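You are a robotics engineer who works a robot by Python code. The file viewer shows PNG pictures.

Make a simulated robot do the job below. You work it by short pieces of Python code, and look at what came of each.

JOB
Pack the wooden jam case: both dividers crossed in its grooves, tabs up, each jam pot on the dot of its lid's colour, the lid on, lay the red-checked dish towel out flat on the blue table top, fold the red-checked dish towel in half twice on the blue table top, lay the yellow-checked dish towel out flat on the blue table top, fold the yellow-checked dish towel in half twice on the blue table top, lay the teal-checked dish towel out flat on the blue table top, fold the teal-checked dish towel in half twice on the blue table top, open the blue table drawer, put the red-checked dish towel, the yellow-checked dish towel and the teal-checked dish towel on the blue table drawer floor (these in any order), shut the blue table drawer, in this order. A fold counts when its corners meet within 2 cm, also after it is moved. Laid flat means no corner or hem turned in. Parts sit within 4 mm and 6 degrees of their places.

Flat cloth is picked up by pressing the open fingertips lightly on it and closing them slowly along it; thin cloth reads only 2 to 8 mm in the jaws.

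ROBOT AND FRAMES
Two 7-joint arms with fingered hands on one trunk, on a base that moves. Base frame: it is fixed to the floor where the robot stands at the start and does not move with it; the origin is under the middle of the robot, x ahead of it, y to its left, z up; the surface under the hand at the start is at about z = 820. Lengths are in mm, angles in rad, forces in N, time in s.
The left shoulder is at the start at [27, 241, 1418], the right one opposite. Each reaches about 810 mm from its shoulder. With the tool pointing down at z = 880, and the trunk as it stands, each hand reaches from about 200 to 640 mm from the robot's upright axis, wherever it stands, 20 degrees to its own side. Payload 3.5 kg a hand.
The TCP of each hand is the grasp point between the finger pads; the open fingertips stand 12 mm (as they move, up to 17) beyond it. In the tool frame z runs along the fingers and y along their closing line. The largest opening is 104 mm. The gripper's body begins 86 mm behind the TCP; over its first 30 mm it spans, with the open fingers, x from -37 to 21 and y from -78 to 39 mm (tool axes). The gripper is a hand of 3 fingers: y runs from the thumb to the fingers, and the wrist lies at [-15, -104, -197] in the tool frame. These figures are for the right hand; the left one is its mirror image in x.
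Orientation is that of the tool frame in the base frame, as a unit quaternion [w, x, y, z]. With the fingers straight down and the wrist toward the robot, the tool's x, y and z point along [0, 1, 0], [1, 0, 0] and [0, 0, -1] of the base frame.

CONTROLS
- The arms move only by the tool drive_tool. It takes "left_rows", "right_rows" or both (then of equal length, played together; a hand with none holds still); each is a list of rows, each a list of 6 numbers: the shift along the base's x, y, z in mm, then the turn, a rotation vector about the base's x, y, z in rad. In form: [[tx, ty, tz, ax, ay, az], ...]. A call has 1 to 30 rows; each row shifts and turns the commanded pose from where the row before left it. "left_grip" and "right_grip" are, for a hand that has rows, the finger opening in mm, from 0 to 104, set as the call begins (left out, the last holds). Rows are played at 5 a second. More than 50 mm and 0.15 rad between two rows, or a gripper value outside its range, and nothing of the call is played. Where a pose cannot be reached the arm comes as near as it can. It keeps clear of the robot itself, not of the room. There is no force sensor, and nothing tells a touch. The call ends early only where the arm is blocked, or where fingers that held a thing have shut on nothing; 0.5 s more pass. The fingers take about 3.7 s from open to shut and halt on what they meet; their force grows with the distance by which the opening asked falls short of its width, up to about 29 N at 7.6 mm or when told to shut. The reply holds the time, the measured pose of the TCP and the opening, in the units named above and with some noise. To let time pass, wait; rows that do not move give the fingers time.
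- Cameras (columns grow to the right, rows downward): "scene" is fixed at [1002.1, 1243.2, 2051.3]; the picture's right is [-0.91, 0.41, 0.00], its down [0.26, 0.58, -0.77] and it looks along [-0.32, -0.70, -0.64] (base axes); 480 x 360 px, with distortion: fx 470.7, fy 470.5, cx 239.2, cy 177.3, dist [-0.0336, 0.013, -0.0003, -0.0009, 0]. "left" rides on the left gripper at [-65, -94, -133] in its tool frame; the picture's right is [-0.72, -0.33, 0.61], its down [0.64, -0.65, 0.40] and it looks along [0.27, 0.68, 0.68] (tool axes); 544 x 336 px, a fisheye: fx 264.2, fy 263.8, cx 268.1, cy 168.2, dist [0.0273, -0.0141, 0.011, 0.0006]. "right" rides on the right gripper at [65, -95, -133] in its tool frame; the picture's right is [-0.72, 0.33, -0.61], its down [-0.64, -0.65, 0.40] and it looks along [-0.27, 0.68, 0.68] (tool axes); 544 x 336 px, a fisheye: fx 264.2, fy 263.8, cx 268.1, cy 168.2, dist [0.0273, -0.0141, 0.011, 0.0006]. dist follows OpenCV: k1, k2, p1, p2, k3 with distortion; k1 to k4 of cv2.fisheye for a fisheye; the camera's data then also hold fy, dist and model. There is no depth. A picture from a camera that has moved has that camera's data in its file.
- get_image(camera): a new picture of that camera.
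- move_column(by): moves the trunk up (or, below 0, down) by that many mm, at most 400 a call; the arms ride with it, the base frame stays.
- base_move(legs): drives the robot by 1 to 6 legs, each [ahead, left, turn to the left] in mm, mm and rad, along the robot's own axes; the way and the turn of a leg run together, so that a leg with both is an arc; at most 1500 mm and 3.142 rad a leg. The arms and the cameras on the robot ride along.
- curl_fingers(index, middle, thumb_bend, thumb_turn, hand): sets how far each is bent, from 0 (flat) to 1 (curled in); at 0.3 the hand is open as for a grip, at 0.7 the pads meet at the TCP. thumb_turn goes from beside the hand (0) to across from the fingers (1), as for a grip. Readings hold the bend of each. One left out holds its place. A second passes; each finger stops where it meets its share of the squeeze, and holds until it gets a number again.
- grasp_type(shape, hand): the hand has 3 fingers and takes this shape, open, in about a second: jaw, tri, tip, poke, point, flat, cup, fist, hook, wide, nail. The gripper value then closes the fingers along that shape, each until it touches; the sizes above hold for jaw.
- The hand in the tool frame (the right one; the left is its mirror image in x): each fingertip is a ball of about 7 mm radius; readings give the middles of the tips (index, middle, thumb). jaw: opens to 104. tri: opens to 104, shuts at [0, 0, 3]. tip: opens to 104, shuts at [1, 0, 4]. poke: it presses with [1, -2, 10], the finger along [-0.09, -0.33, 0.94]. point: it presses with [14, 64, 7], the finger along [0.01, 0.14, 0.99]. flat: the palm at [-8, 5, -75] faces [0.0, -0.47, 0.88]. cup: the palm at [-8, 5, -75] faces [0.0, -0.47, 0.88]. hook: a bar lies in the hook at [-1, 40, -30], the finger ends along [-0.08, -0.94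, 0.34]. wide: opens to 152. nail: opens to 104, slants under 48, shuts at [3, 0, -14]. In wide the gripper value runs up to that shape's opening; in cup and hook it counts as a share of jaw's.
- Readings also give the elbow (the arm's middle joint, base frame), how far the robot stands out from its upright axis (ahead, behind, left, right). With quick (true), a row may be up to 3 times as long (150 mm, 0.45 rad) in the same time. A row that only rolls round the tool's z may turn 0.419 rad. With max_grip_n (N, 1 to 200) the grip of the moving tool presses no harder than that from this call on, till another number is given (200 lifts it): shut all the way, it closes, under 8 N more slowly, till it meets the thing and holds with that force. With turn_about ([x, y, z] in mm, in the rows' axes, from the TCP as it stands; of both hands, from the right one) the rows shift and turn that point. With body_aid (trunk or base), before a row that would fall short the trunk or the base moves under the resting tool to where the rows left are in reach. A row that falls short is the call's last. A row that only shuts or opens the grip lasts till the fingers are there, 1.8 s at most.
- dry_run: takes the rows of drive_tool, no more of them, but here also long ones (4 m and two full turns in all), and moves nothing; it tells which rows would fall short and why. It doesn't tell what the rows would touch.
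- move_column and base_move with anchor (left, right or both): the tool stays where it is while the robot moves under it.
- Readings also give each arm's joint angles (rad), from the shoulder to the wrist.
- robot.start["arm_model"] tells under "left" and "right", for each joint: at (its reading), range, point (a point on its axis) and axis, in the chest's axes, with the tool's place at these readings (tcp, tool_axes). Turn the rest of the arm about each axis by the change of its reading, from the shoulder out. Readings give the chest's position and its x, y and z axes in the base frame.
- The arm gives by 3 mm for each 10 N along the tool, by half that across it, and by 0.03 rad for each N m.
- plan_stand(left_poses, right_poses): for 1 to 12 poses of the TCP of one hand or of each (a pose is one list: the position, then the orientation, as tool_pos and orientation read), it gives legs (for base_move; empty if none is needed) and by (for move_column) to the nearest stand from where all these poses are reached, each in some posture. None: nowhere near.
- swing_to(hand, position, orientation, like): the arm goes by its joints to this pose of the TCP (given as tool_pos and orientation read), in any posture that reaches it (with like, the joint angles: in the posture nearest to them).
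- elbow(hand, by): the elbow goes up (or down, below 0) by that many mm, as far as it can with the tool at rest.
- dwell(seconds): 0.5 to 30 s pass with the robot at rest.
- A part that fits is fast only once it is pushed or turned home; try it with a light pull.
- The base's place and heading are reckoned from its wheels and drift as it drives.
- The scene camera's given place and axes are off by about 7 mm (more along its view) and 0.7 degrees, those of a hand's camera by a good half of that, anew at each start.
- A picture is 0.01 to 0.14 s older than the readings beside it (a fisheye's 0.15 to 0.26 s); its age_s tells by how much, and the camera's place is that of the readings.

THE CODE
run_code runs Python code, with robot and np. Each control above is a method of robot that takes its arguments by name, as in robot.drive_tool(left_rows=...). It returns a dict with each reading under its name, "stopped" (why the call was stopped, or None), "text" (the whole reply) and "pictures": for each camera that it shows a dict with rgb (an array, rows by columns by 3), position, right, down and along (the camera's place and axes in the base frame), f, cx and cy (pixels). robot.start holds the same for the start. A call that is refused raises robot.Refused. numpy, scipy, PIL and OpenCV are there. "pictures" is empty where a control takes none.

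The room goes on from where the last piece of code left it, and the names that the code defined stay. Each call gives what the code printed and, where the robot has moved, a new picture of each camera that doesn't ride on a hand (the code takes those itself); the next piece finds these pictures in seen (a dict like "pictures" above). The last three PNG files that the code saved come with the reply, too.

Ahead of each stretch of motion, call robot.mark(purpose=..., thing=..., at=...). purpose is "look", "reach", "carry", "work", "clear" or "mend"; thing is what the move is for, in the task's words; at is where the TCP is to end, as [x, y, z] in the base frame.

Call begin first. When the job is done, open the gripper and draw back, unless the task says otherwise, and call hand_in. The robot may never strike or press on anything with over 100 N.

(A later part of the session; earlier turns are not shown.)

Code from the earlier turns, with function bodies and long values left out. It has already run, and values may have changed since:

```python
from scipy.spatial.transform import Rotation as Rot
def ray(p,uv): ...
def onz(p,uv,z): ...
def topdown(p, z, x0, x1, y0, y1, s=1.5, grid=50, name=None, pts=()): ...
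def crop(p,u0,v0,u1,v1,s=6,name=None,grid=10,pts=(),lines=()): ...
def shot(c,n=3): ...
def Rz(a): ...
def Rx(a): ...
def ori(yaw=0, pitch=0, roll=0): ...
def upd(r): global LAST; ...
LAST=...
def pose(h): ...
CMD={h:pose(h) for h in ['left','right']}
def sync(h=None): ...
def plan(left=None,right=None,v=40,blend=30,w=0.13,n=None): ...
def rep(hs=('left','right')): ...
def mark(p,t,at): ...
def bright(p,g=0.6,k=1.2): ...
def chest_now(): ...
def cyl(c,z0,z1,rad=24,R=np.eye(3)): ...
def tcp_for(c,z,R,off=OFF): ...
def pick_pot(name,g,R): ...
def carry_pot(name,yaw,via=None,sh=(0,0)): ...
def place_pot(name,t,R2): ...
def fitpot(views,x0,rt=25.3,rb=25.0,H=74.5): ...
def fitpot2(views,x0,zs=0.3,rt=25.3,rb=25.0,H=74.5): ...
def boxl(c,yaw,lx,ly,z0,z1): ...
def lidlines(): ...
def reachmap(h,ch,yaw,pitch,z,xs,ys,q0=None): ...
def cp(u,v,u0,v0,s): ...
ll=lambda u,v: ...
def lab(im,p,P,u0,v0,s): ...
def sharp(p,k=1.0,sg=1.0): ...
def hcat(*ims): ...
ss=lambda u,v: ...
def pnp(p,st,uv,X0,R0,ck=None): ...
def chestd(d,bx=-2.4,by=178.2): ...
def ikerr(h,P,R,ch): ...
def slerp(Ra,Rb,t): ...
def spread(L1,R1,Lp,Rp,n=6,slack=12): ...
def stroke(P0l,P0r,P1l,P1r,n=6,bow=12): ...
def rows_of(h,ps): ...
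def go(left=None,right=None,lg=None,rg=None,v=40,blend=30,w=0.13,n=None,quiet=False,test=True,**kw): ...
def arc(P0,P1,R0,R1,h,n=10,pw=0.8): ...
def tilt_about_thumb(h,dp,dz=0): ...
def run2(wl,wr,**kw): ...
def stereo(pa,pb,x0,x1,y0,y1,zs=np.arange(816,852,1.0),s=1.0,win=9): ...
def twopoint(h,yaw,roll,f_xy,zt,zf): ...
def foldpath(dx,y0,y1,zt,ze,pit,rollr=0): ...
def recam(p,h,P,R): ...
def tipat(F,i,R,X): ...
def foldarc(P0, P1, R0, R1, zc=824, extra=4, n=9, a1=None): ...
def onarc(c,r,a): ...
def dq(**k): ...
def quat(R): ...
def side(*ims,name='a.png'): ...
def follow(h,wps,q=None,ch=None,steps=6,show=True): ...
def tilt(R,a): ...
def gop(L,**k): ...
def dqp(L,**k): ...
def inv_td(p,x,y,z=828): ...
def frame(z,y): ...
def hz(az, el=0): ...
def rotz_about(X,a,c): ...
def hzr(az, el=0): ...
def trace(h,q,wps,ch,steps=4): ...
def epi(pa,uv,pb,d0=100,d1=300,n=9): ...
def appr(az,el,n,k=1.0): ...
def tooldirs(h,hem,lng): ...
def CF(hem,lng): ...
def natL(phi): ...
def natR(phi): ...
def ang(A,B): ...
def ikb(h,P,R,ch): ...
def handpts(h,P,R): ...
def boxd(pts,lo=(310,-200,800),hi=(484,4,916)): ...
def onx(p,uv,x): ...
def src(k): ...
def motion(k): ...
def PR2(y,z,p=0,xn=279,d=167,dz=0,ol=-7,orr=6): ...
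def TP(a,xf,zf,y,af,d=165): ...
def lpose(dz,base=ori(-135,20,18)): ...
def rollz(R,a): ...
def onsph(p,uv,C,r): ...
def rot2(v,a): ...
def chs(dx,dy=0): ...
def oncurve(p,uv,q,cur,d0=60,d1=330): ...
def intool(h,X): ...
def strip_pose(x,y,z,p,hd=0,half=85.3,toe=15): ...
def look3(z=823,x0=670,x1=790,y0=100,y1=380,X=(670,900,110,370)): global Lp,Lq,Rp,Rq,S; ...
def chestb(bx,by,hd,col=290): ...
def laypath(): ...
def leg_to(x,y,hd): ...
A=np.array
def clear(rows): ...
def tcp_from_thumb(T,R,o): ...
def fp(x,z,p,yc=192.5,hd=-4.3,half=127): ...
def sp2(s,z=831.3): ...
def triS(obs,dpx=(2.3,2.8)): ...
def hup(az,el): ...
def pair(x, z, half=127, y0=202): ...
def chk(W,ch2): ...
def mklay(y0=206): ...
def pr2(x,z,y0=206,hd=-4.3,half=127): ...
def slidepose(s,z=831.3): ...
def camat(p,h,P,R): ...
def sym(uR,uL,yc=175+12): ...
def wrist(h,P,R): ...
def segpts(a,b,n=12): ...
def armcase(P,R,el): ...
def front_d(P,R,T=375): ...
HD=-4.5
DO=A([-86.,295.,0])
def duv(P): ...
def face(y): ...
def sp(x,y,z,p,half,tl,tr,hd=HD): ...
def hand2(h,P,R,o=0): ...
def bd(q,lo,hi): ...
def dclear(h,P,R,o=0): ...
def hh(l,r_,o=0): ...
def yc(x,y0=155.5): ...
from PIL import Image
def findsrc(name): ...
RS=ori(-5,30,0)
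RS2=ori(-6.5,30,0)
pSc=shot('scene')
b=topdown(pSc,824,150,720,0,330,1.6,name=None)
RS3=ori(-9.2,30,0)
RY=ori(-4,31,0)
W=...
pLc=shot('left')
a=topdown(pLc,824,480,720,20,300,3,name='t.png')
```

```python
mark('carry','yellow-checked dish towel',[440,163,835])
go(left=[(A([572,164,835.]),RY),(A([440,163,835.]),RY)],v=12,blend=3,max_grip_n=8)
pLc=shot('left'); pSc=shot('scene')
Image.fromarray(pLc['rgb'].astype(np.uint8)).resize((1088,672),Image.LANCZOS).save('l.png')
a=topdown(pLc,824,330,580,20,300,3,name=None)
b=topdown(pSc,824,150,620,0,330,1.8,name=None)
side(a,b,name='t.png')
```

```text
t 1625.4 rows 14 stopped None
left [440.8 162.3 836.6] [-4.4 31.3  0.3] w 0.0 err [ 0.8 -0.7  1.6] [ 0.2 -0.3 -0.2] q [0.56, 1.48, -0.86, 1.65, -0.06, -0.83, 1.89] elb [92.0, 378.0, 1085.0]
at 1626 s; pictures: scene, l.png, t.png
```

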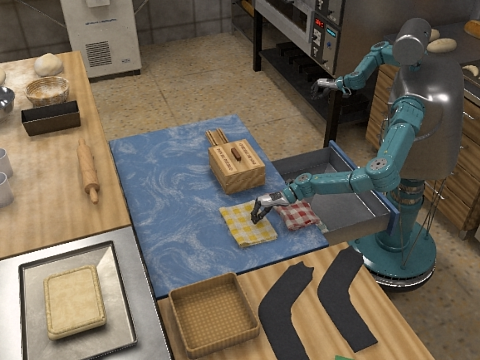

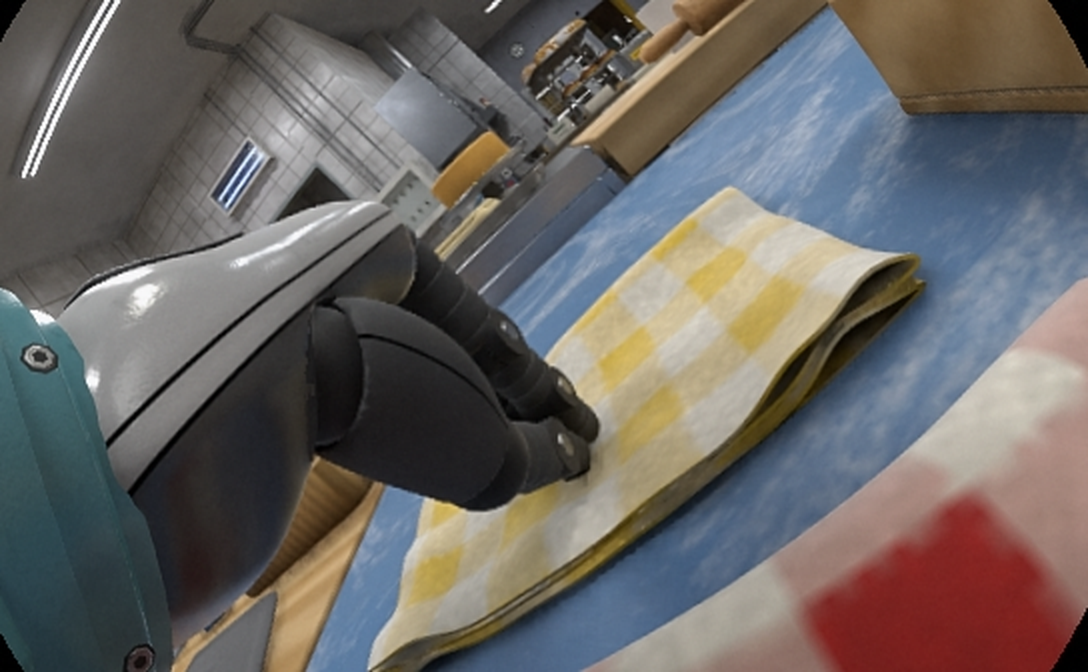

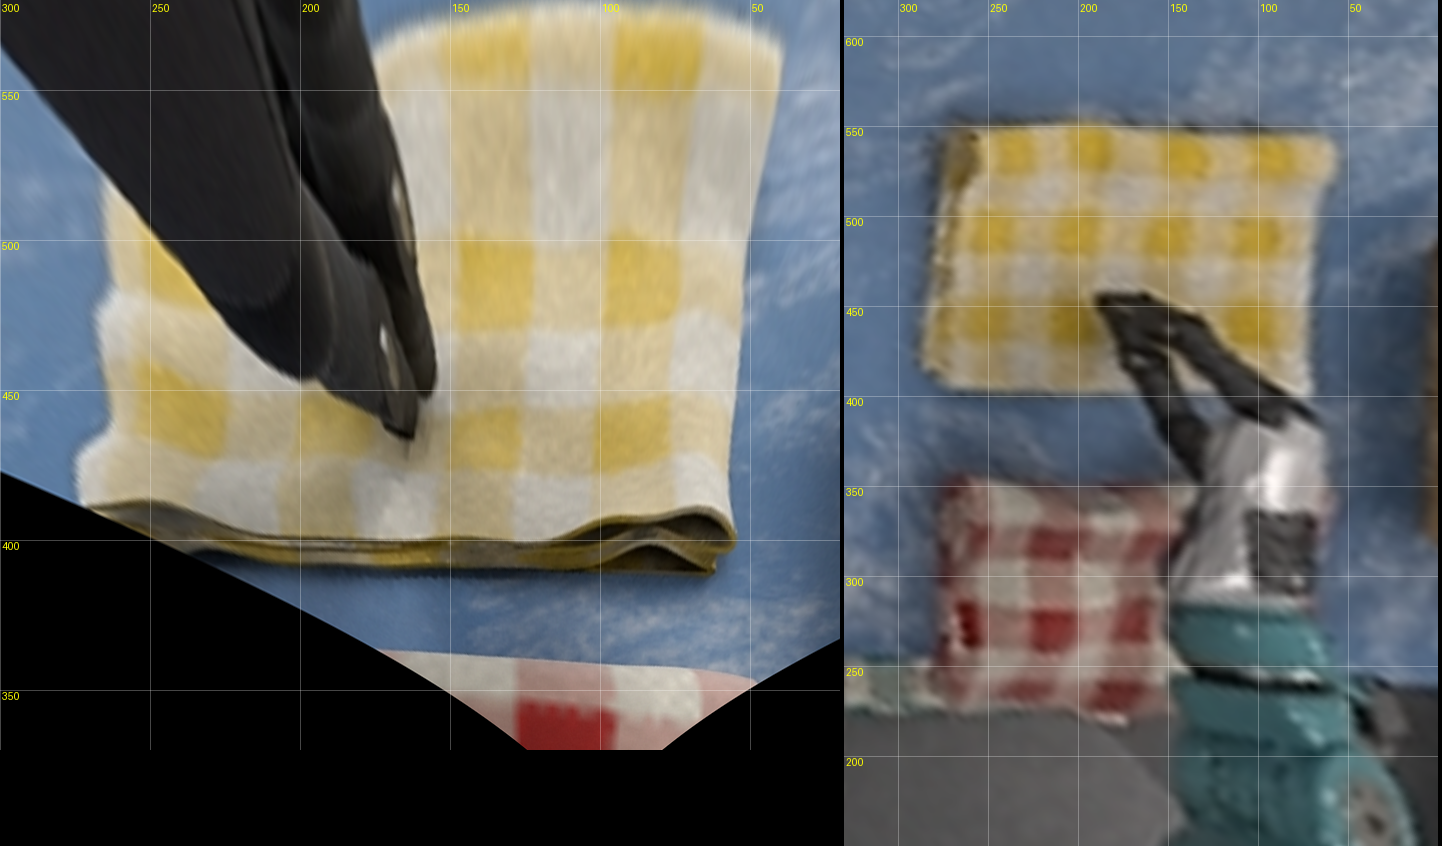

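```python
def uv2(u,v,z):
    a=Rz(HD)@A([u,v,0.]); return A([DO[0]+a[0],DO[1]+a[1],z])
print(uv2(331,-128,0), duv(uv2(100,-50,700)))
for u in (80,90,100,115,130,145,160):
    s=''
    for p in (0,5,10,15,21):
        l=dclear('left',uv2(u,-50,704),ori(HD,p,0),22); r_=dclear('right',uv2(u,-187,704),ori(HD,p,24),22)
        s+=' | p%d L%d/%d R%d'%(p,l['F'],l['L'],r_['F'])
    print(u,s)
print(findsrc('hand2'))
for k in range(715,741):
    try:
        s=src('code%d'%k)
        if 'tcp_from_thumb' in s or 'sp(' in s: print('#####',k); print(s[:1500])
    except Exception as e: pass
```

```text
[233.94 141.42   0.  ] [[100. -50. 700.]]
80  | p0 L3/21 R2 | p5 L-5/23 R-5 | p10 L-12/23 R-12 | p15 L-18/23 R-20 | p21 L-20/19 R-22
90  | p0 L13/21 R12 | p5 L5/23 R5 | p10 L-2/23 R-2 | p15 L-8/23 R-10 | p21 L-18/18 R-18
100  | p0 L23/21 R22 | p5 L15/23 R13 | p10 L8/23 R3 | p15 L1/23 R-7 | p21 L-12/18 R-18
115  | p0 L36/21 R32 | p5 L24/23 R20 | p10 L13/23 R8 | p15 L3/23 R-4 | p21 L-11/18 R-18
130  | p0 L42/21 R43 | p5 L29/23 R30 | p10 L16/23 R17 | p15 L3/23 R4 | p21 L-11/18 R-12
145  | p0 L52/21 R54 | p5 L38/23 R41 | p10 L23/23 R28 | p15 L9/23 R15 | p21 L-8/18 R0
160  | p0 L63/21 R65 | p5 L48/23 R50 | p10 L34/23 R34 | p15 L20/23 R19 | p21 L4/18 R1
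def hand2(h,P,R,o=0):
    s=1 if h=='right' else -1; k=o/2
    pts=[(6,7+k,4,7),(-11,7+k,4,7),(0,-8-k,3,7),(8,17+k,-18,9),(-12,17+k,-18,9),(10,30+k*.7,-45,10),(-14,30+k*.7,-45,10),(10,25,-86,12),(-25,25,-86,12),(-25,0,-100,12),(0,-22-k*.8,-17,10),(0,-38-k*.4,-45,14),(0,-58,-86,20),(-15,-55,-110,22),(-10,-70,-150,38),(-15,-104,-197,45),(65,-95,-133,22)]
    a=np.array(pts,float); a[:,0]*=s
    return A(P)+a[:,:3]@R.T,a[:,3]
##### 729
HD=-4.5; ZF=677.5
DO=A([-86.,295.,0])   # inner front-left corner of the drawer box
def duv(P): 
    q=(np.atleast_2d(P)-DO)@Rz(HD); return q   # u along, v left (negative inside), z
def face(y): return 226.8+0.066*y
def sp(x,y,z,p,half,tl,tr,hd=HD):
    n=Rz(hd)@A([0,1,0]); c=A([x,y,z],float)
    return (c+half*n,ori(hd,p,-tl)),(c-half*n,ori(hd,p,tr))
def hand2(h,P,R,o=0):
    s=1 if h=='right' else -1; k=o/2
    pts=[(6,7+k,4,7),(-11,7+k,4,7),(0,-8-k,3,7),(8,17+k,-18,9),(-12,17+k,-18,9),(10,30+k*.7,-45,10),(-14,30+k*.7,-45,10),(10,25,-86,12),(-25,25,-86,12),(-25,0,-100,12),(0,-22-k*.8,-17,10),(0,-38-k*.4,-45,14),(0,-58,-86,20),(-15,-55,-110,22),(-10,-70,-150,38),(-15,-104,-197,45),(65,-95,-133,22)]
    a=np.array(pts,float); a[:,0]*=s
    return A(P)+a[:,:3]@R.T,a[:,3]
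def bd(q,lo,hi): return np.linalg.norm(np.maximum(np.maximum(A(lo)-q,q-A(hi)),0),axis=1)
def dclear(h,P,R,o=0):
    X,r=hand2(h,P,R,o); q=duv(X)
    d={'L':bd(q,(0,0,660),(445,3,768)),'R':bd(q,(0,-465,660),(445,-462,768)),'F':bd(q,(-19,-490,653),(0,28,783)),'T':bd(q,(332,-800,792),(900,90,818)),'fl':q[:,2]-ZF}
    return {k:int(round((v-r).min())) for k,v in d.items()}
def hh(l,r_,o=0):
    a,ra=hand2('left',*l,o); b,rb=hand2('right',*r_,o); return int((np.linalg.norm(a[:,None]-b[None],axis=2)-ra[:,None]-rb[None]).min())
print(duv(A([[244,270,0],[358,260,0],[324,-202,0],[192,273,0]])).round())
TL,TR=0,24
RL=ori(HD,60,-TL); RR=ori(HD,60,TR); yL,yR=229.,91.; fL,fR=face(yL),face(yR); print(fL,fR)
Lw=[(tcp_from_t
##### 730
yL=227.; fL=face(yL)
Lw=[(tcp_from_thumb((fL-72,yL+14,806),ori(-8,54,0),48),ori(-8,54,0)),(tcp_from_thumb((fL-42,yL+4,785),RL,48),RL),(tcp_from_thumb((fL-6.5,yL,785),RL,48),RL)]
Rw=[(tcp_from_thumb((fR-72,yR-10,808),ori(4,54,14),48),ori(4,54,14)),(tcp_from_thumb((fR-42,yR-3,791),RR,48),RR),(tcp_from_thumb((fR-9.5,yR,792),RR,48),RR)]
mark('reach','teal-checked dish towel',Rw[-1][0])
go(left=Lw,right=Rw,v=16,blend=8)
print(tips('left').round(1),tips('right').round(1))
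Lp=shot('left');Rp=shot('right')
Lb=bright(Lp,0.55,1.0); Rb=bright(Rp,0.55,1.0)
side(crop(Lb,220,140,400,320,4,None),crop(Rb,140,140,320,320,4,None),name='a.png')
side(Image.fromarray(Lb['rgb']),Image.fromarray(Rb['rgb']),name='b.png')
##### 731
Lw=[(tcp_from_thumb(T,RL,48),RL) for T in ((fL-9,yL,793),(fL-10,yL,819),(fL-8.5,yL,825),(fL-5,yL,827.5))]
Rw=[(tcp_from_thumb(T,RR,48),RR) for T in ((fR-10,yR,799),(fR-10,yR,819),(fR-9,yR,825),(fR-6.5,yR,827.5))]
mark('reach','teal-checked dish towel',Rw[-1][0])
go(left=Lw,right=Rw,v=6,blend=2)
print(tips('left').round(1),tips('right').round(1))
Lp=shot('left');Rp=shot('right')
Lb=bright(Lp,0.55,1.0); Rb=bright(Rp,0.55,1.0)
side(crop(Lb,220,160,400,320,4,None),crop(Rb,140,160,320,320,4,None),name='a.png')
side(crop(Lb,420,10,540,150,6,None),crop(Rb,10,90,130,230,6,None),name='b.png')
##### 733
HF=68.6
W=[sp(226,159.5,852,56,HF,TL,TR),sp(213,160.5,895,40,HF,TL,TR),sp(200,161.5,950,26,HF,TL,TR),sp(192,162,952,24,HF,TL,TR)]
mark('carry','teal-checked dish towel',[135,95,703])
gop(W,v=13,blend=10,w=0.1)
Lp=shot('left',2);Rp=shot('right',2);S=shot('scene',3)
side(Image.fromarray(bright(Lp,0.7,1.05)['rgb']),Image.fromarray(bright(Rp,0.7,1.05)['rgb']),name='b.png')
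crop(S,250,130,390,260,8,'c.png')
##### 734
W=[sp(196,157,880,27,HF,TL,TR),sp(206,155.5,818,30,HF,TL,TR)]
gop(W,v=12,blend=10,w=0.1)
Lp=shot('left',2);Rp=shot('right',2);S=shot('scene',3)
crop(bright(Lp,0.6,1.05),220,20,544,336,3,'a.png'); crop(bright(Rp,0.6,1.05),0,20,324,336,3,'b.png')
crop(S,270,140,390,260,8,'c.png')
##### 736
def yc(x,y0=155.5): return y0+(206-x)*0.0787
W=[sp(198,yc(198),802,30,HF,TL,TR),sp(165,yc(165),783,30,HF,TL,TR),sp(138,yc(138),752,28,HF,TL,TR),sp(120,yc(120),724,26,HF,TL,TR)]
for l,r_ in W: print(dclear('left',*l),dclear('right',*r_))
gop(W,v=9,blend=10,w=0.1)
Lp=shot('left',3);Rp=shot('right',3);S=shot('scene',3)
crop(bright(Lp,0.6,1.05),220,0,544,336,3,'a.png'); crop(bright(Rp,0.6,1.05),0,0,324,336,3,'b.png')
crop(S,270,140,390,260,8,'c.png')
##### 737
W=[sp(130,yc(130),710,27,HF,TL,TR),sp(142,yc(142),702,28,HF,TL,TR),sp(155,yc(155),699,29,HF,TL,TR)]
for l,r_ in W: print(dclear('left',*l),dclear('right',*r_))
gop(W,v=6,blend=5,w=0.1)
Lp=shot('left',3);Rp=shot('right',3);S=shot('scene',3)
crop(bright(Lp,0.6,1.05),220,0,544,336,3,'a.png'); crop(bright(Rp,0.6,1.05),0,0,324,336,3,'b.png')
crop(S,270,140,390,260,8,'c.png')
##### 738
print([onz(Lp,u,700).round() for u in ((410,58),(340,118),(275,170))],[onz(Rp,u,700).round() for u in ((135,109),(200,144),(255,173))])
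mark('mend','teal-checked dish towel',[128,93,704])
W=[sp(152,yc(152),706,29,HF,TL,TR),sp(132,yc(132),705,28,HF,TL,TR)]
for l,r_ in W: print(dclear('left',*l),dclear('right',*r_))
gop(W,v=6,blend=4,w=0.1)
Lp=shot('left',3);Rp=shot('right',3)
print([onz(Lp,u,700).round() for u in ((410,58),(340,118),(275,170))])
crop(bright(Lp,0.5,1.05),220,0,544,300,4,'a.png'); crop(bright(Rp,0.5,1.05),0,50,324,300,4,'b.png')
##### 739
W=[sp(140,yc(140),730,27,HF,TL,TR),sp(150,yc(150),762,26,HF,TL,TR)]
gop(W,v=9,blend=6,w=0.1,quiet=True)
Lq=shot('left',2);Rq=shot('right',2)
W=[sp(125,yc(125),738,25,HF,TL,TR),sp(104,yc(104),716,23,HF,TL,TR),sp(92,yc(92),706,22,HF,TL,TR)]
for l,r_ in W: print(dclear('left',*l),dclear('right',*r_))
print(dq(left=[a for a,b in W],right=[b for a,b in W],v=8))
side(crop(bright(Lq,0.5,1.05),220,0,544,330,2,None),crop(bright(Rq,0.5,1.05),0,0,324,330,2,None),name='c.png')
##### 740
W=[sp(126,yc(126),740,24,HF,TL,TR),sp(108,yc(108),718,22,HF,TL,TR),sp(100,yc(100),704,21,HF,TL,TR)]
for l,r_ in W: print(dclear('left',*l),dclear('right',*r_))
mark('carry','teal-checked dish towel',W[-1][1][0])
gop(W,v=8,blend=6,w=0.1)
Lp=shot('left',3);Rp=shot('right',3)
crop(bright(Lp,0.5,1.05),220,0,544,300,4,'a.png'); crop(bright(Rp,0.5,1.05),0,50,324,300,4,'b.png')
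at 1626 s; pictures: none, as the robot has not moved
```

```python
HF=68.6
def scoop_wps(yL,yR,TL,TR):
    RL=ori(HD,60,-TL); RR=ori(HD,60,TR); fL,fR=face(yL),face(yR)
    L=[(tcp_from_thumb(T,RL,48),RL) for T in ((fL-72,yL+8,806),(fL-42,yL+3,785),(fL-8,yL,787),(fL-6,yL,827.5))]
    R=[(tcp_from_thumb(T,RR,48),RR) for T in ((fR-72,yR-8,806),(fR-42,yR-3,785),(fR-8,yR,787),(fR-6,yR,827.5))]
    return L,R
def spuv(u,v,z,p,TL,TR):
    c=uv2(u,v,z); return sp(c[0],c[1],z,p,HF,TL,TR)
TL,TR=24,0
L,R=scoop_wps(229,92,TL,TR)
W=[sp(226,160,852,56,HF,TL,TR),sp(213,160,895,40,HF,TL,TR),sp(200,160,950,26,HF,TL,TR),spuv(285,-345,950,26,TL,TR),spuv(298,-345,818,30,TL,TR),spuv(255,-345,783,28,TL,TR),spuv(200,-345,718,22,TL,TR),spuv(192,-345,704,21,TL,TR),spuv(160,-345,750,21,TL,TR)]
for b in ((-385,80,-4.5),(-400,60,-4.5)):
    ch=chestb(*b,290); print('BASE',b)
    for h,q0,wp in (('left',A([1.34,0.25,-1.24,1.14,0.11,-0.82,1.15]),[(A([320,205,880.]),RS)]+L+[w[0] for w in W]),('right',A(LAST['right_joint angles']),[(A([b[0]+514,b[1]-200,885.]),ori(-9,28,4))]+R+[w[1] for w in W])):
        for w,(qq,e,el) in zip(wp[1:],trace(h,q0,wp,ch)): print(h[0],w[0].round(),qq,round(e,1),el.round(),dclear(h,*w,22))
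    wp=[(A([320,205,880.]),RS),(A([430,160,835.]),ori(-4,33,0))]
    print(trace('left',A([1.34,0.25,-1.24,1.14,0.11,-0.82,1.15]),wp,ch))
print([hh(l,r_,48) for l,r_ in zip(L,R)],[hh(*w) for w in W])
```

```text
BASE (-385, 80, -4.5)
l [184. 237. 835.] [ 0.49  0.94 -0.99  1.84 -1.54 -0.68  2.57] 0.0 [-187.  536.  940.] {'L': 36, 'R': 402, 'F': 46, 'T': 44, 'fl': 109}
l [214. 232. 814.] [ 0.57  0.85 -1.03  1.67 -1.63 -0.66  2.68] 0.0 [-168.  515.  926.] {'L': 15, 'R': 397, 'F': 63, 'T': 8, 'fl': 88}
l [248. 229. 816.] [ 0.66  0.79 -1.04  1.55 -1.67 -0.61  2.75] 0.0 [-147.  500.  924.] {'L': 17, 'R': 397, 'F': 96, 'T': -6, 'fl': 90}
l [250. 229. 857.] [ 0.66  0.84 -0.98  1.69 -1.49 -0.54  2.58] 0.0 [-149.  512.  936.] {'L': 55, 'R': 403, 'F': 111, 'T': 14, 'fl': 131}
l [231. 228. 852.] [ 0.63  0.89 -0.98  1.79 -1.31 -0.53  2.43] 0.0 [-158.  523.  942.] {'L': 60, 'R': 402, 'F': 101, 'T': 18, 'fl': 141}
l [218. 228. 895.] [ 1.    1.08 -1.22  2.04 -0.38 -0.59  1.9 ] 0.0 [-132.  556. 1015.] {'L': 114, 'R': 426, 'F': 170, 'T': 65, 'fl': 196}
l [205. 228. 950.] [ 1.39  1.15 -1.36  2.15  0.4  -0.71  1.52] 0.0 [-116.  565. 1075.] {'L': 170, 'R': 444, 'F': 261, 'T': 125, 'fl': 255}
l [176.  -3. 950.] [ 1.42  0.4  -1.41  1.99  0.18 -1.28  1.68] 0.0 [   2.  382. 1028.] {'L': 300, 'R': 245, 'F': 256, 'T': 128, 'fl': 255}
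l [189.  -4. 818.] [ 1.17  0.37 -1.55  1.74 -0.25 -1.04  1.87] 0.0 [-30. 376. 959.] {'L': 190, 'R': 181, 'F': 135, 'T': 7, 'fl': 122}
l [147.  -1. 783.] [ 1.08  0.38 -1.6   1.8  -0.34 -1.1   1.91] 0.0 [-48. 381. 938.] {'L': 173, 'R': 173, 'F': 88, 'T': 49, 'fl': 87}
l [ 92.   4. 718.] [ 0.95  0.38 -1.65  1.78 -0.4  -1.12  1.98] 0.0 [-74. 381. 910.] {'L': 151, 'R': 166, 'F': 24, 'T': 104, 'fl': 24}
l [ 84.   4. 704.] [ 0.93  0.37 -1.67  1.76 -0.42 -1.11  2.  ] 0.0 [-79. 380. 904.] {'L': 148, 'R': 163, 'F': 11, 'T': 115, 'fl': 10}
l [ 52.   7. 750.] [ 0.94  0.41 -1.66  1.99 -0.38 -1.28  1.91] 0.0 [-77. 390. 909.] {'L': 167, 'R': 171, 'F': 43, 'T': 139, 'fl': 56}
r [174.  83. 835.] [ 1.12  0.07 -1.81  1.52 -0.77 -1.65  1.83] 0.0 [ -79. -178.  934.] {'L': 114, 'R': 222, 'F': 36, 'T': 46, 'fl': 120}
r [204.  88. 814.] [ 1.11  0.01 -1.81  1.32 -0.76 -1.55  1.92] 0.0 [ -80. -160.  933.] {'L': 100, 'R': 224, 'F': 47, 'T': 10, 'fl': 99}
r [238.  91. 816.] [ 1.14 -0.04 -1.79  1.17 -0.73 -1.45  1.97] 0.0 [ -74. -145.  941.] {'L': 96, 'R': 230, 'F': 79, 'T': -7, 'fl': 101}
r [240.  91. 857.] [ 1.2   0.   -1.74  1.31 -0.69 -1.48  1.87] 0.0 [ -62. -159.  957.] {'L': 112, 'R': 241, 'F': 99, 'T': 14, 'fl': 141}
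r [221.  92. 852.] [ 1.19  0.03 -1.73  1.42 -0.63 -1.52  1.8 ] 0.0 [ -64. -168.  954.] {'L': 117, 'R': 244, 'F': 92, 'T': 18, 'fl': 148}
r [208.  92. 895.] [ 1.28  0.08 -1.54  1.67 -0.26 -1.58  1.54] 0.0 [ -47. -183.  983.] {'L': 181, 'R': 296, 'F': 176, 'T': 65, 'fl': 196}
r [195.  92. 950.] [ 1.39  0.06 -1.32  1.74  0.1  -1.7   1.34] 0.0 [ -31. -178. 1017.] {'L': 242, 'R': 321, 'F': 266, 'T': 125, 'fl': 254}
r [ 166. -140.  950.] [ 1.1   0.77 -0.96  2.25  0.23 -1.48  1.11] 0.0 [-139. -375.  992.] {'L': 413, 'R': 171, 'F': 261, 'T': 129, 'fl': 254}
r [ 179. -141.  818.] [ 0.83  0.75 -1.1   2.02 -0.21 -1.15  1.31] 0.0 [-179. -365.  939.] {'L': 346, 'R': 54, 'F': 144, 'T': 10, 'fl': 121}
r [ 136. -137.  783.] [ 0.72  0.78 -1.14  2.08 -0.31 -1.18  1.38] 0.0 [-204. -370.  929.] {'L': 337, 'R': 35, 'F': 99, 'T': 52, 'fl': 87}
r [  81. -133.  718.] [ 0.59  0.79 -1.2   2.07 -0.39 -1.17  1.45] 0.0 [-233. -370.  915.] {'L': 329, 'R': 24, 'F': 39, 'T': 105, 'fl': 24}
r [  73. -132.  704.] [ 0.57  0.79 -1.21  2.05 -0.4  -1.16  1.47] 0.0 [-237. -368.  912.] {'L': 328, 'R': 16, 'F': 27, 'T': 115, 'fl': 10}
r [  41. -130.  750.] [ 0.55  0.86 -1.2   2.28 -0.38 -1.31  1.42] 0.0 [-247. -384.  924.] {'L': 334, 'R': 28, 'F': 40, 'T': 143, 'fl': 56}
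[(array([ 1.29,  0.2 , -1.17,  0.78, -0.09, -0.56,  1.26]), np.float64(0.0004880039172801763), array([ -2.71, 324.28, 995.55]))]
BASE (-400, 60, -4.5)
l [184. 237. 835.] [ 0.36  0.88 -0.75  1.79 -1.71 -0.52  2.7 ] 0.0 [-221.  508.  923.] {'L': 36, 'R': 402, 'F': 46, 'T': 44, 'fl': 109}
l [214. 232. 814.] [ 0.48  0.8  -0.83  1.61 -1.83 -0.53  2.84] 0.0 [-196.  489.  914.] {'L': 15, 'R': 397, 'F': 63, 'T': 8, 'fl': 88}
l [248. 229. 816.] [ 0.59  0.75 -0.87  1.48 -1.88 -0.5   2.92] 0.0 [-171.  474.  913.] {'L': 17, 'R': 397, 'F': 96, 'T': -6, 'fl': 90}
l [250. 229. 857.] [ 0.56  0.78 -0.76  1.62 -1.72 -0.39  2.75] 0.0 [-177.  482.  918.] {'L': 55, 'R': 403, 'F': 111, 'T': 14, 'fl': 131}
l [231. 228. 852.] [ 0.49  0.81 -0.7   1.72 -1.47 -0.33  2.51] 0.0 [-192.  490.  917.] {'L': 60, 'R': 402, 'F': 101, 'T': 18, 'fl': 141}
l [218. 228. 895.] [ 0.96  1.09 -1.15  1.98 -0.36 -0.5   1.89] 0.0 [-152.  538. 1015.] {'L': 114, 'R': 426, 'F': 170, 'T': 65, 'fl': 196}
l [205. 228. 950.] [ 1.41  1.18 -1.36  2.08  0.46 -0.63  1.45] 0.0 [-137.  549. 1079.] {'L': 170, 'R': 444, 'F': 261, 'T': 125, 'fl': 255}
l [176.  -3. 950.] [ 1.41  0.46 -1.39  1.99  0.21 -1.22  1.66] 0.0 [ -18.  381. 1030.] {'L': 300, 'R': 245, 'F': 256, 'T': 128, 'fl': 255}
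l [189.  -4. 818.] [ 1.15  0.42 -1.51  1.73 -0.25 -0.98  1.84] 0.0 [-50. 371. 960.] {'L': 190, 'R': 181, 'F': 135, 'T': 7, 'fl': 122}
l [147.  -1. 783.] [ 1.06  0.44 -1.55  1.8  -0.33 -1.03  1.88] 0.0 [-68. 378. 938.] {'L': 173, 'R': 173, 'F': 88, 'T': 49, 'fl': 87}
l [ 92.   4. 718.] [ 0.93  0.44 -1.6   1.79 -0.4  -1.05  1.95] 0.0 [-94. 379. 911.] {'L': 151, 'R': 166, 'F': 24, 'T': 104, 'fl': 24}
l [ 84.   4. 704.] [ 0.91  0.43 -1.61  1.77 -0.42 -1.04  1.97] 0.0 [-99. 378. 906.] {'L': 148, 'R': 163, 'F': 11, 'T': 115, 'fl': 10}
l [ 52.   7. 750.] [ 0.92  0.48 -1.61  2.   -0.37 -1.21  1.88] 0.0 [-98. 390. 912.] {'L': 167, 'R': 171, 'F': 43, 'T': 139, 'fl': 56}
r [174.  83. 835.] [ 1.11 -0.01 -1.79  1.4  -0.76 -1.6   1.84] 0.0 [ -93. -176.  935.] {'L': 114, 'R': 222, 'F': 36, 'T': 46, 'fl': 120}
r [204.  88. 814.] [ 1.1  -0.07 -1.79  1.18 -0.75 -1.49  1.94] 0.0 [ -95. -155.  934.] {'L': 100, 'R': 224, 'F': 47, 'T': 10, 'fl': 99}
r [238.  91. 816.] [ 1.13 -0.14 -1.77  1.01 -0.73 -1.38  2.  ] 0.0 [ -92. -137.  943.] {'L': 96, 'R': 230, 'F': 79, 'T': -7, 'fl': 101}
r [240.  91. 857.] [ 1.2  -0.08 -1.72  1.17 -0.68 -1.42  1.89] 0.0 [ -78. -153.  958.] {'L': 112, 'R': 241, 'F': 99, 'T': 14, 'fl': 141}
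r [221.  92. 852.] [ 1.19 -0.05 -1.71  1.29 -0.63 -1.47  1.81] 0.0 [ -79. -163.  955.] {'L': 117, 'R': 244, 'F': 92, 'T': 18, 'fl': 148}
r [208.  92. 895.] [ 1.28  0.   -1.52  1.54 -0.26 -1.53  1.53] 0.0 [ -61. -180.  984.] {'L': 181, 'R': 296, 'F': 176, 'T': 65, 'fl': 196}
r [195.  92. 950.] [ 1.39 -0.02 -1.31  1.61  0.08 -1.65  1.31] 0.0 [ -46. -176. 1019.] {'L': 242, 'R': 321, 'F': 266, 'T': 125, 'fl': 254}
r [ 166. -140.  950.] [ 1.13  0.69 -0.98  2.18  0.2  -1.5   1.1 ] 0.0 [-136. -375.  987.] {'L': 413, 'R': 171, 'F': 261, 'T': 129, 'fl': 254}
r [ 179. -141.  818.] [ 0.87  0.67 -1.12  1.96 -0.21 -1.17  1.3 ] 0.0 [-176. -367.  934.] {'L': 346, 'R': 54, 'F': 144, 'T': 10, 'fl': 121}
r [ 136. -137.  783.] [ 0.77  0.7  -1.16  2.02 -0.3  -1.2   1.36] 0.0 [-202. -373.  922.] {'L': 337, 'R': 35, 'F': 99, 'T': 52, 'fl': 87}
r [  81. -133.  718.] [ 0.64  0.72 -1.22  2.02 -0.37 -1.2   1.43] 0.0 [-231. -373.  906.] {'L': 329, 'R': 24, 'F': 39, 'T': 105, 'fl': 24}
r [  73. -132.  704.] [ 0.62  0.71 -1.23  2.   -0.38 -1.18  1.45] 0.0 [-235. -371.  903.] {'L': 328, 'R': 16, 'F': 27, 'T': 115, 'fl': 10}
r [  41. -130.  750.] [ 0.61  0.78 -1.22  2.22 -0.36 -1.34  1.39] 0.0 [-244. -386.  913.] {'L': 334, 'R': 28, 'F': 40, 'T': 143, 'fl': 56}
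[(array([ 1.3 ,  0.17, -1.08,  0.65, -0.08, -0.46,  1.16]), np.float64(0.0007250409231005586), array([-15.87, 296.11, 999.04]))]
[41, 32, 26, 26] [24, 24, 24, 24, 24, 24, 24, 24, 24]
at 1626 s; pictures: none, as the robot has not moved
```

```python
mark('reach','red-checked dish towel',[330,215,885])
go(left=[(A([440,163,853.]),RY),(A([415,172,875.]),RY),(A([325,210,885.]),ori(-6,32,-4))],v=28,blend=12,max_grip_n=8)
pLa=shot('left')
leg=leg_to(-388,82,-4.5); print(leg)
r=upd(robot.base_move(legs=[leg],anchor='left')); print(r['stopped']); sync(); rep(); print(LAST['robot x, y, heading'], LAST['chest position'])
pLb=shot('left'); pRb=shot('right')
a=topdown(pLa,818,200,560,-60,300,2,name=None)
b=topdown(pLb,818,200,560,-60,300,2,name=None)
side(a,b,name='t.png')
Image.fromarray(pRb['rgb'].astype(np.uint8)).resize((1088,672),Image.LANCZOS).save('r.png')
```

```text
t 1628.5 rows 7 stopped None
left [325.4 209.  885. ] [-6.1 32.  -4.2] w 0.0 err [ 0.4 -1.   0. ] [-0.1  0.  -0.2] q [0.53, 1.96, -1.18, 2.18, -0.33, -0.96, 2.47] elb [49.0, 411.0, 1213.0]
[7.3322453735606095, -21.671739435801488, 0.7374601836602551]
None
left [326.4 200.3 884.6] [-6.5 31.9 -4. ] w 0.0 err [0. 0. 0.] [0. 0. 0.] q [1.08, 0.64, -0.99, 1.63, 0.1, -0.86, 1.09] elb [-57.0, 449.0, 974.0]
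right [ 109.  -159.3  884.8] [-9.4 27.9  4. ] w 0.0 err [0. 0. 0.] [0. 0. 0.] q [1.27, 0.98, -1.52, 2.38, -0.02, -1.41, 1.62] elb [-172.0, -420.0, 1037.0]
[-386.8, 73.8, -0.094] [-318.4, 70.5, 1130.0]
at 1635 s; pictures: scene, t.png, r.png
```

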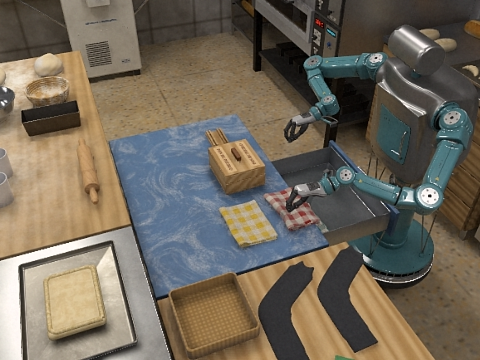

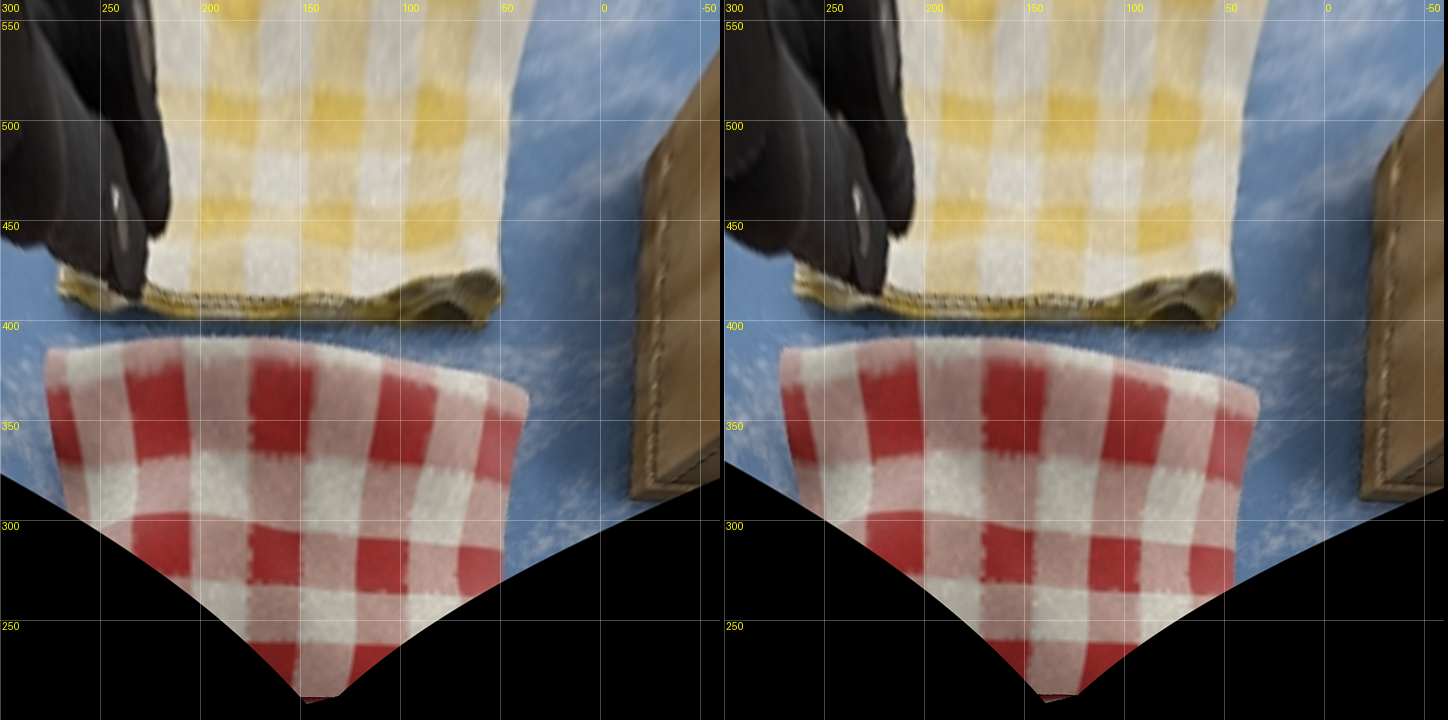

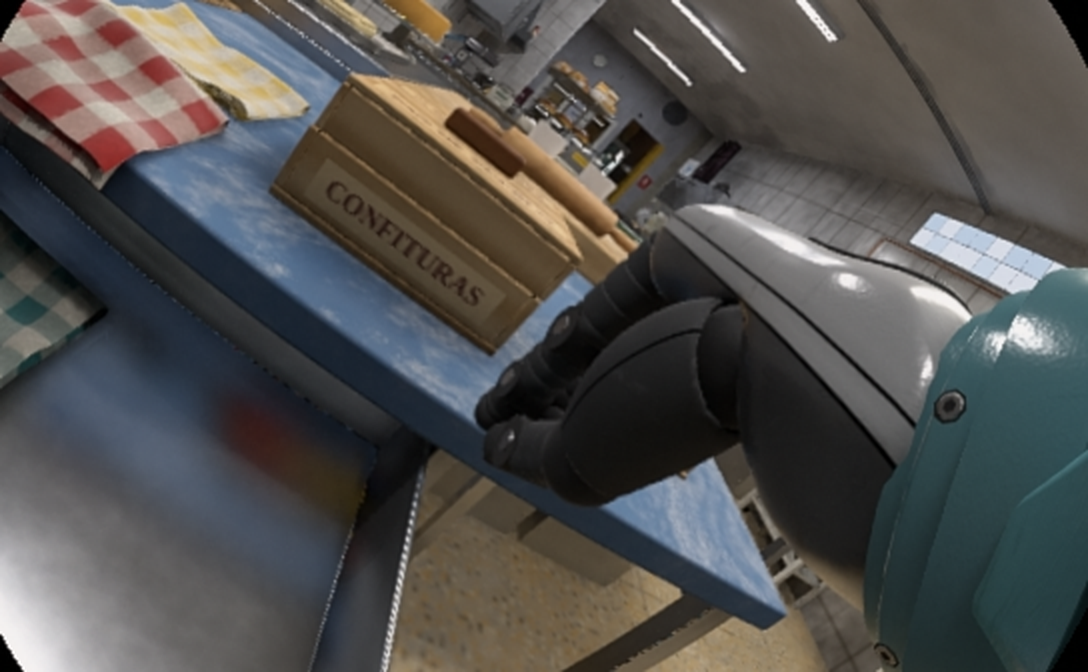

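```python
TL,TR=24,0
yL,yR=228.,87.; fL,fR=face(yL),face(yR)
RL=ori(HD,60,-TL); RR=ori(HD,60,TR)
RLa=ori(HD-3,56,-20); RRa=ori(HD+3,56,0)
Lw=[(A([250,222,892.]),ori(-7,40,-10)),(A([195,238,875.]),ori(-7,50,-16)),(tcp_from_thumb((fL-72,yL+8,806),RLa,48),RLa)]
Rw=[(A([135,-60,880.]),ori(-4,38,3)),(A([158,35,862.]),ori(-1,50,0)),(tcp_from_thumb((fR-72,yR-10,806),RRa,48),RRa)]
def pathcheck(Lw,Rw,v,blend,w=0.13,o=48):
    rows,end=plan(Lw,Rw,v,blend,w,None); st={h:list(CMD[h]) for h in rows}; out=[]
    for i in range(len(next(iter(rows.values())))):
        for h in rows:
            r_=np.array(rows[h][i]); st[h][0]=st[h][0]+r_[:3]; st[h][1]=Rot.from_rotvec(r_[3:]).as_matrix()@st[h][1]
        l=tuple(st.get('left',CMD['left'])); r_=tuple(st.get('right',CMD['right']))
        dl=dclear('left',*l,o); dr=dclear('right',*r_,o)
        kl=min(dl,key=dl.get); kr=min(dr,key=dr.get)
        out.append('%s%d/%s%d/h%d'%(kl,dl[kl],kr,dr[kr],hh(l,r_,o)))
    print(' '.join(out))
pathcheck(Lw,Rw,26,15); print(dq(left=Lw,right=Rw,v=26))
mark('reach','red-checked dish towel',Lw[-1][0])
go(left=Lw,right=Rw,lg=48,rg=48,v=24,blend=15,max_grip_n=16)
Lp=shot('left');Rp=shot('right')
edge=[(face(y),y,z) for y in range(-20,320,20) for z in (817.8,792)]
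crop(bright(Lp,0.7,1.05),170,0,544,336,3,'a.png',grid=50,pts=edge); crop(bright(Rp,0.7,1.05),0,0,374,336,3,'b.png',grid=50,pts=edge)
```

```text
T41/R98/h257 T41/T96/h236 T42/T93/h213 T43/T91/h191 T46/T88/h170 T47/T84/h149 T50/T80/h128 T57/T76/h108 T64/T71/h90 T57/T59/h72 L47/T49/h58 L40/T44/h52
every row is in reach
t 1637.9 rows 13 stopped None
left [185.2 234.9 833.9] [ -7.5  56.  -19.9] w 47.0 err [-0.2 -0.1 -0.2] [ 0.1 -0.   0.1] q [0.07, 0.45, -0.17, 1.89, -1.3, 0.03, 1.9] elb [-275.0, 435.0, 851.0]
right [176.2  76.3 834.3] [-1.4 55.8 -0. ] w 47.7 err [ 0.3 -0.3  0.1] [0.  0.2 0.1] q [1.11, 0.12, -1.76, 1.57, -0.73, -1.54, 1.79] elb [-85.0, -199.0, 937.0]
at 1638 s; pictures: scene, a.png, b.png
```

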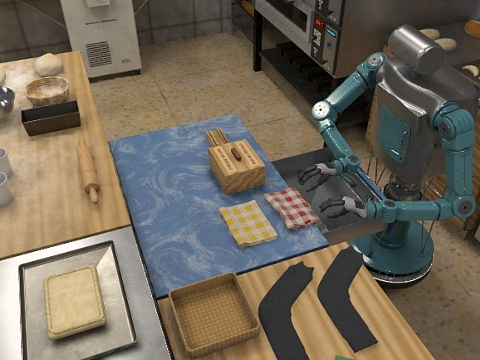

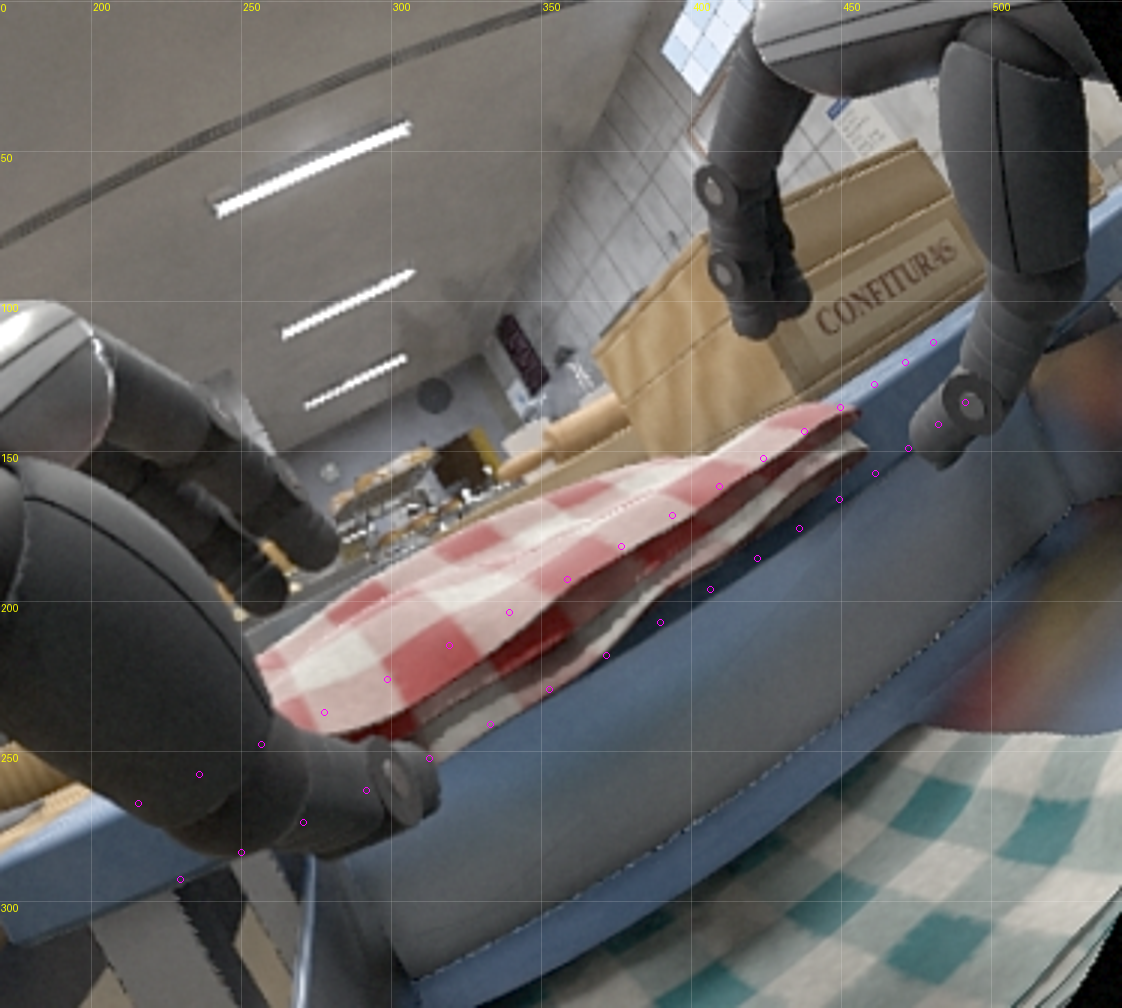

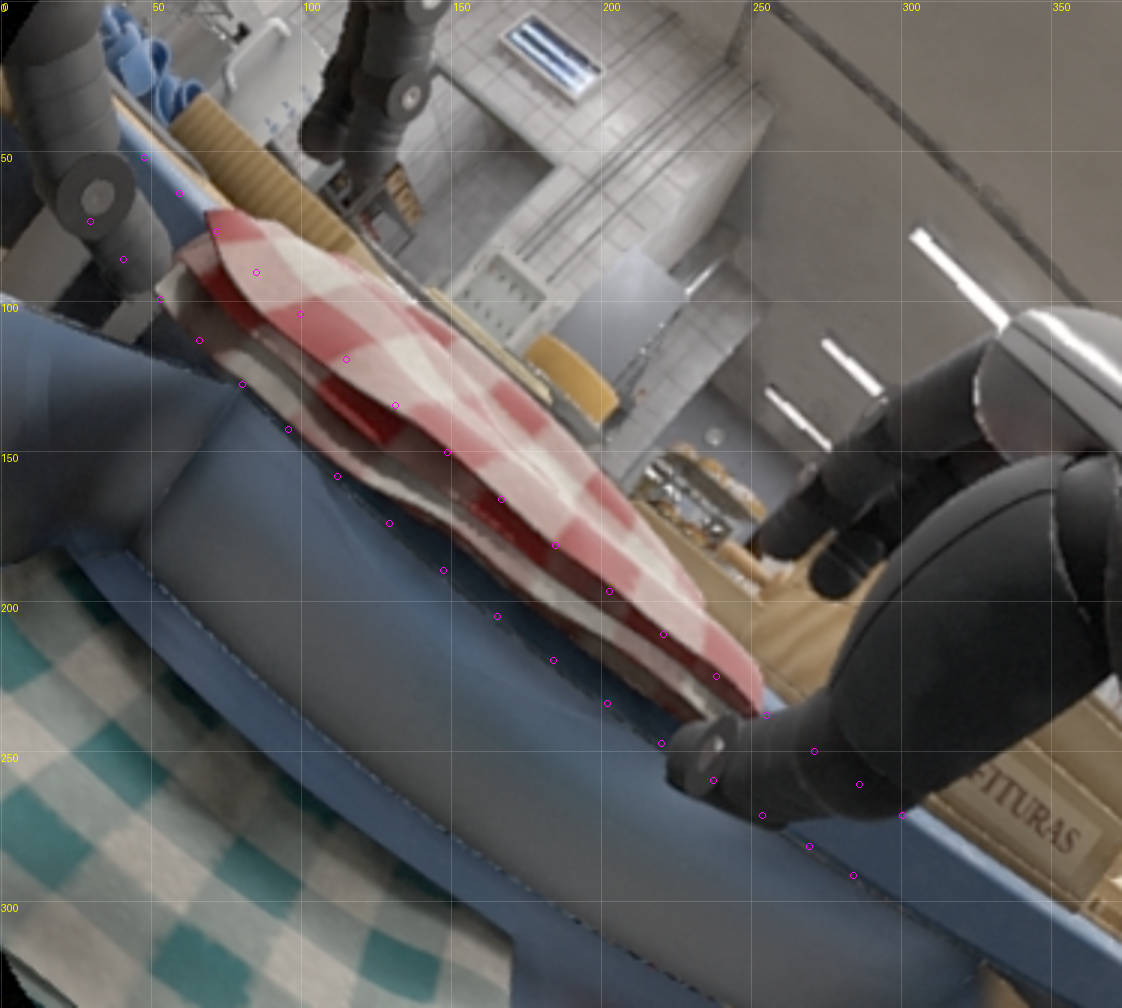

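```python
def onface(p,uv,d):
    a=onz(p,uv,700.); b=A(p['position']); 
    if np.linalg.norm(a-b)>1e5 or True:
        pass
    r_=ray(p,uv) if 'ray' in globals() else None
    return r_
print(findsrc('onz')); print(findsrc('front_d'))
```

```text
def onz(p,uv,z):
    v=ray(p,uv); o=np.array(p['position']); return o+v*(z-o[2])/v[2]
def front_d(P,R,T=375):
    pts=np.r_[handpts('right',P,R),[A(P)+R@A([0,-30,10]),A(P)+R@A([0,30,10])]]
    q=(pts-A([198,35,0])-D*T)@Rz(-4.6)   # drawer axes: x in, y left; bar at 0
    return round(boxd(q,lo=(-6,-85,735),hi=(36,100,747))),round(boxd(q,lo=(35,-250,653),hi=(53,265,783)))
at 1638 s; pictures: none, as the robot has not moved
```

```python
def onface(p,uv,d):
    v=ray(p,uv); o=A(p['position']); t=(226.8-d+0.066*o[1]-o[0])/(v[0]-0.066*v[1]); return o+v*t
for d in (20,26):
    print('d',d)
    print(' L bottom',[onface(Lp,uv,d).round() for uv in ((458,151),(420,180),(385,202),(360,226),(320,248))])
    print(' R bottom',[onface(Rp,uv,d).round() for uv in ((52,97),(75,122),(110,155),(150,178),(200,216),(230,240))])
    print(' R top',[onface(Rp,uv,d).round() for uv in ((68,70),(85,103),(135,140),(200,190),(253,236))])
def armdrawer(el,wr,r0=48,r1=42):
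    X=np.array([A(el)*(1-s)+A(wr)*s for s in np.linspace(0,1,15)]); r=np.linspace(r0,r1,15); q=duv(X)
    d={'L':bd(q,(0,0,660),(445,3,768)),'R':bd(q,(0,-465,660),(445,-462,768)),'F':bd(q,(-19,-490,653),(0,28,783))}
    return {k:int(round((v-r).min())) for k,v in d.items()}
def wrist(h,P,R): return A(P)+R@A([-15 if h=='right' else 15,-104,-197.])
print(wrist('left',*pose('left')),armdrawer(LAST['left_elbow'],wrist('left',*pose('left'))))
Lw=[(tcp_from_thumb(T,RL,48),RL) for T in ((fL-42,yL+3,785),(fL-8,yL,786),(fL-6,yL,827.5))]
q=A(LAST['left_joint angles']); ch=chest_now()
for w,(qq,e,el) in zip(Lw,trace('left',q,[CMD['left']]+Lw,ch)): print(qq,el.round(),armdrawer(el,wrist('left',*w)))
print(robot.dry_run(left_rows=plan(Lw,None,10,3,0.13,None)[0]['left'])['text'])
```

```text
d 20
 L bottom [array([211.,  58., 803.]), array([214., 112., 801.]), array([217., 151., 802.]), array([219., 179., 796.]), array([221., 216., 796.])]
 R bottom [array([223., 252., 796.]), array([221., 220., 796.]), array([219., 180., 796.]), array([216., 144., 804.]), array([213.,  96., 806.]), array([211.,  65., 805.])]
 R top [array([224., 257., 821.]), array([222., 224., 812.]), array([218., 172., 818.]), array([214., 109., 821.]), array([210.,  52., 819.])]
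d 26
 L bottom [array([205.,  64., 804.]), array([208., 116., 802.]), array([211., 154., 803.]), array([213., 181., 797.]), array([215., 217., 797.])]
 R bottom [array([217., 248., 797.]), array([215., 218., 797.]), array([213., 178., 797.]), array([210., 144., 804.]), array([207.,  97., 806.]), array([205.,  67., 806.])]
 R top [array([218., 253., 821.]), array([215., 221., 812.]), array([212., 171., 818.]), array([208., 110., 822.]), array([204.,  54., 819.])]
[ -9.89 342.51 848.41] {'L': 53, 'R': 480, 'F': 35}
[ 0.15  0.12  0.07  1.66 -1.15  0.4   1.52] [-261.  346.  826.] {'L': 22, 'R': 466, 'F': -5}
[ 0.26  0.12  0.06  1.54 -1.15  0.41  1.5 ] [-227.  341.  830.] {'L': 22, 'R': 462, 'F': -4}
[ 0.27  0.29 -0.09  1.67 -1.22  0.21  1.75] [-221.  386.  839.] {'L': 56, 'R': 481, 'F': 29}
every row is in reach
left fingertips at the last pose, as now bent (base frame): [[266.0, 219.0, 883.0], [272.0, 234.0, 879.0], [236.0, 228.0, 827.0]]
at 1638 s; pictures: scene
```

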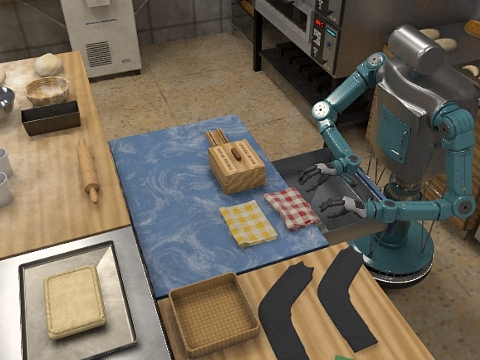

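```python
r=upd(robot.elbow(hand='left',by=100)); print(r['stopped']); rep(['left'])
Lw=[(tcp_from_thumb(T,RL,48),RL) for T in ((fL-42,yL+3,784),(fL-6,yL,784.5),(fL-6,yL,827.5))]
q=A(LAST['left_joint angles']); ch=chest_now()
for w,(qq,e,el) in zip(Lw,trace('left',q,[CMD['left']]+Lw,ch)): print(qq,el.round(),armdrawer(el,wrist('left',*w)),dclear('left',*w,48))
```

```text
None
left [185.4 234.8 834. ] [ -7.6  56.  -19.9] w 47.0 err [-0.  -0.2 -0.1] [ 0. -0. -0.] q [0.07, 0.45, -0.17, 1.88, -1.29, 0.04, 1.9] elb [-275.0, 434.0, 851.0]
[ 0.15  0.12  0.07  1.66 -1.14  0.4   1.51] [-261.  345.  826.] {'L': 21, 'R': 466, 'F': -6} {'L': 15, 'R': 396, 'F': 63, 'T': 12, 'fl': 87}
[ 0.27  0.11  0.07  1.52 -1.14  0.41  1.49] [-225.  339.  830.] {'L': 21, 'R': 461, 'F': -5} {'L': 15, 'R': 396, 'F': 97, 'T': 3, 'fl': 88}
[ 0.27  0.29 -0.09  1.67 -1.22  0.21  1.75] [-221.  386.  839.] {'L': 56, 'R': 481, 'F': 29} {'L': 54, 'R': 402, 'F': 111, 'T': 4, 'fl': 131}
at 1638 s; pictures: scene
```

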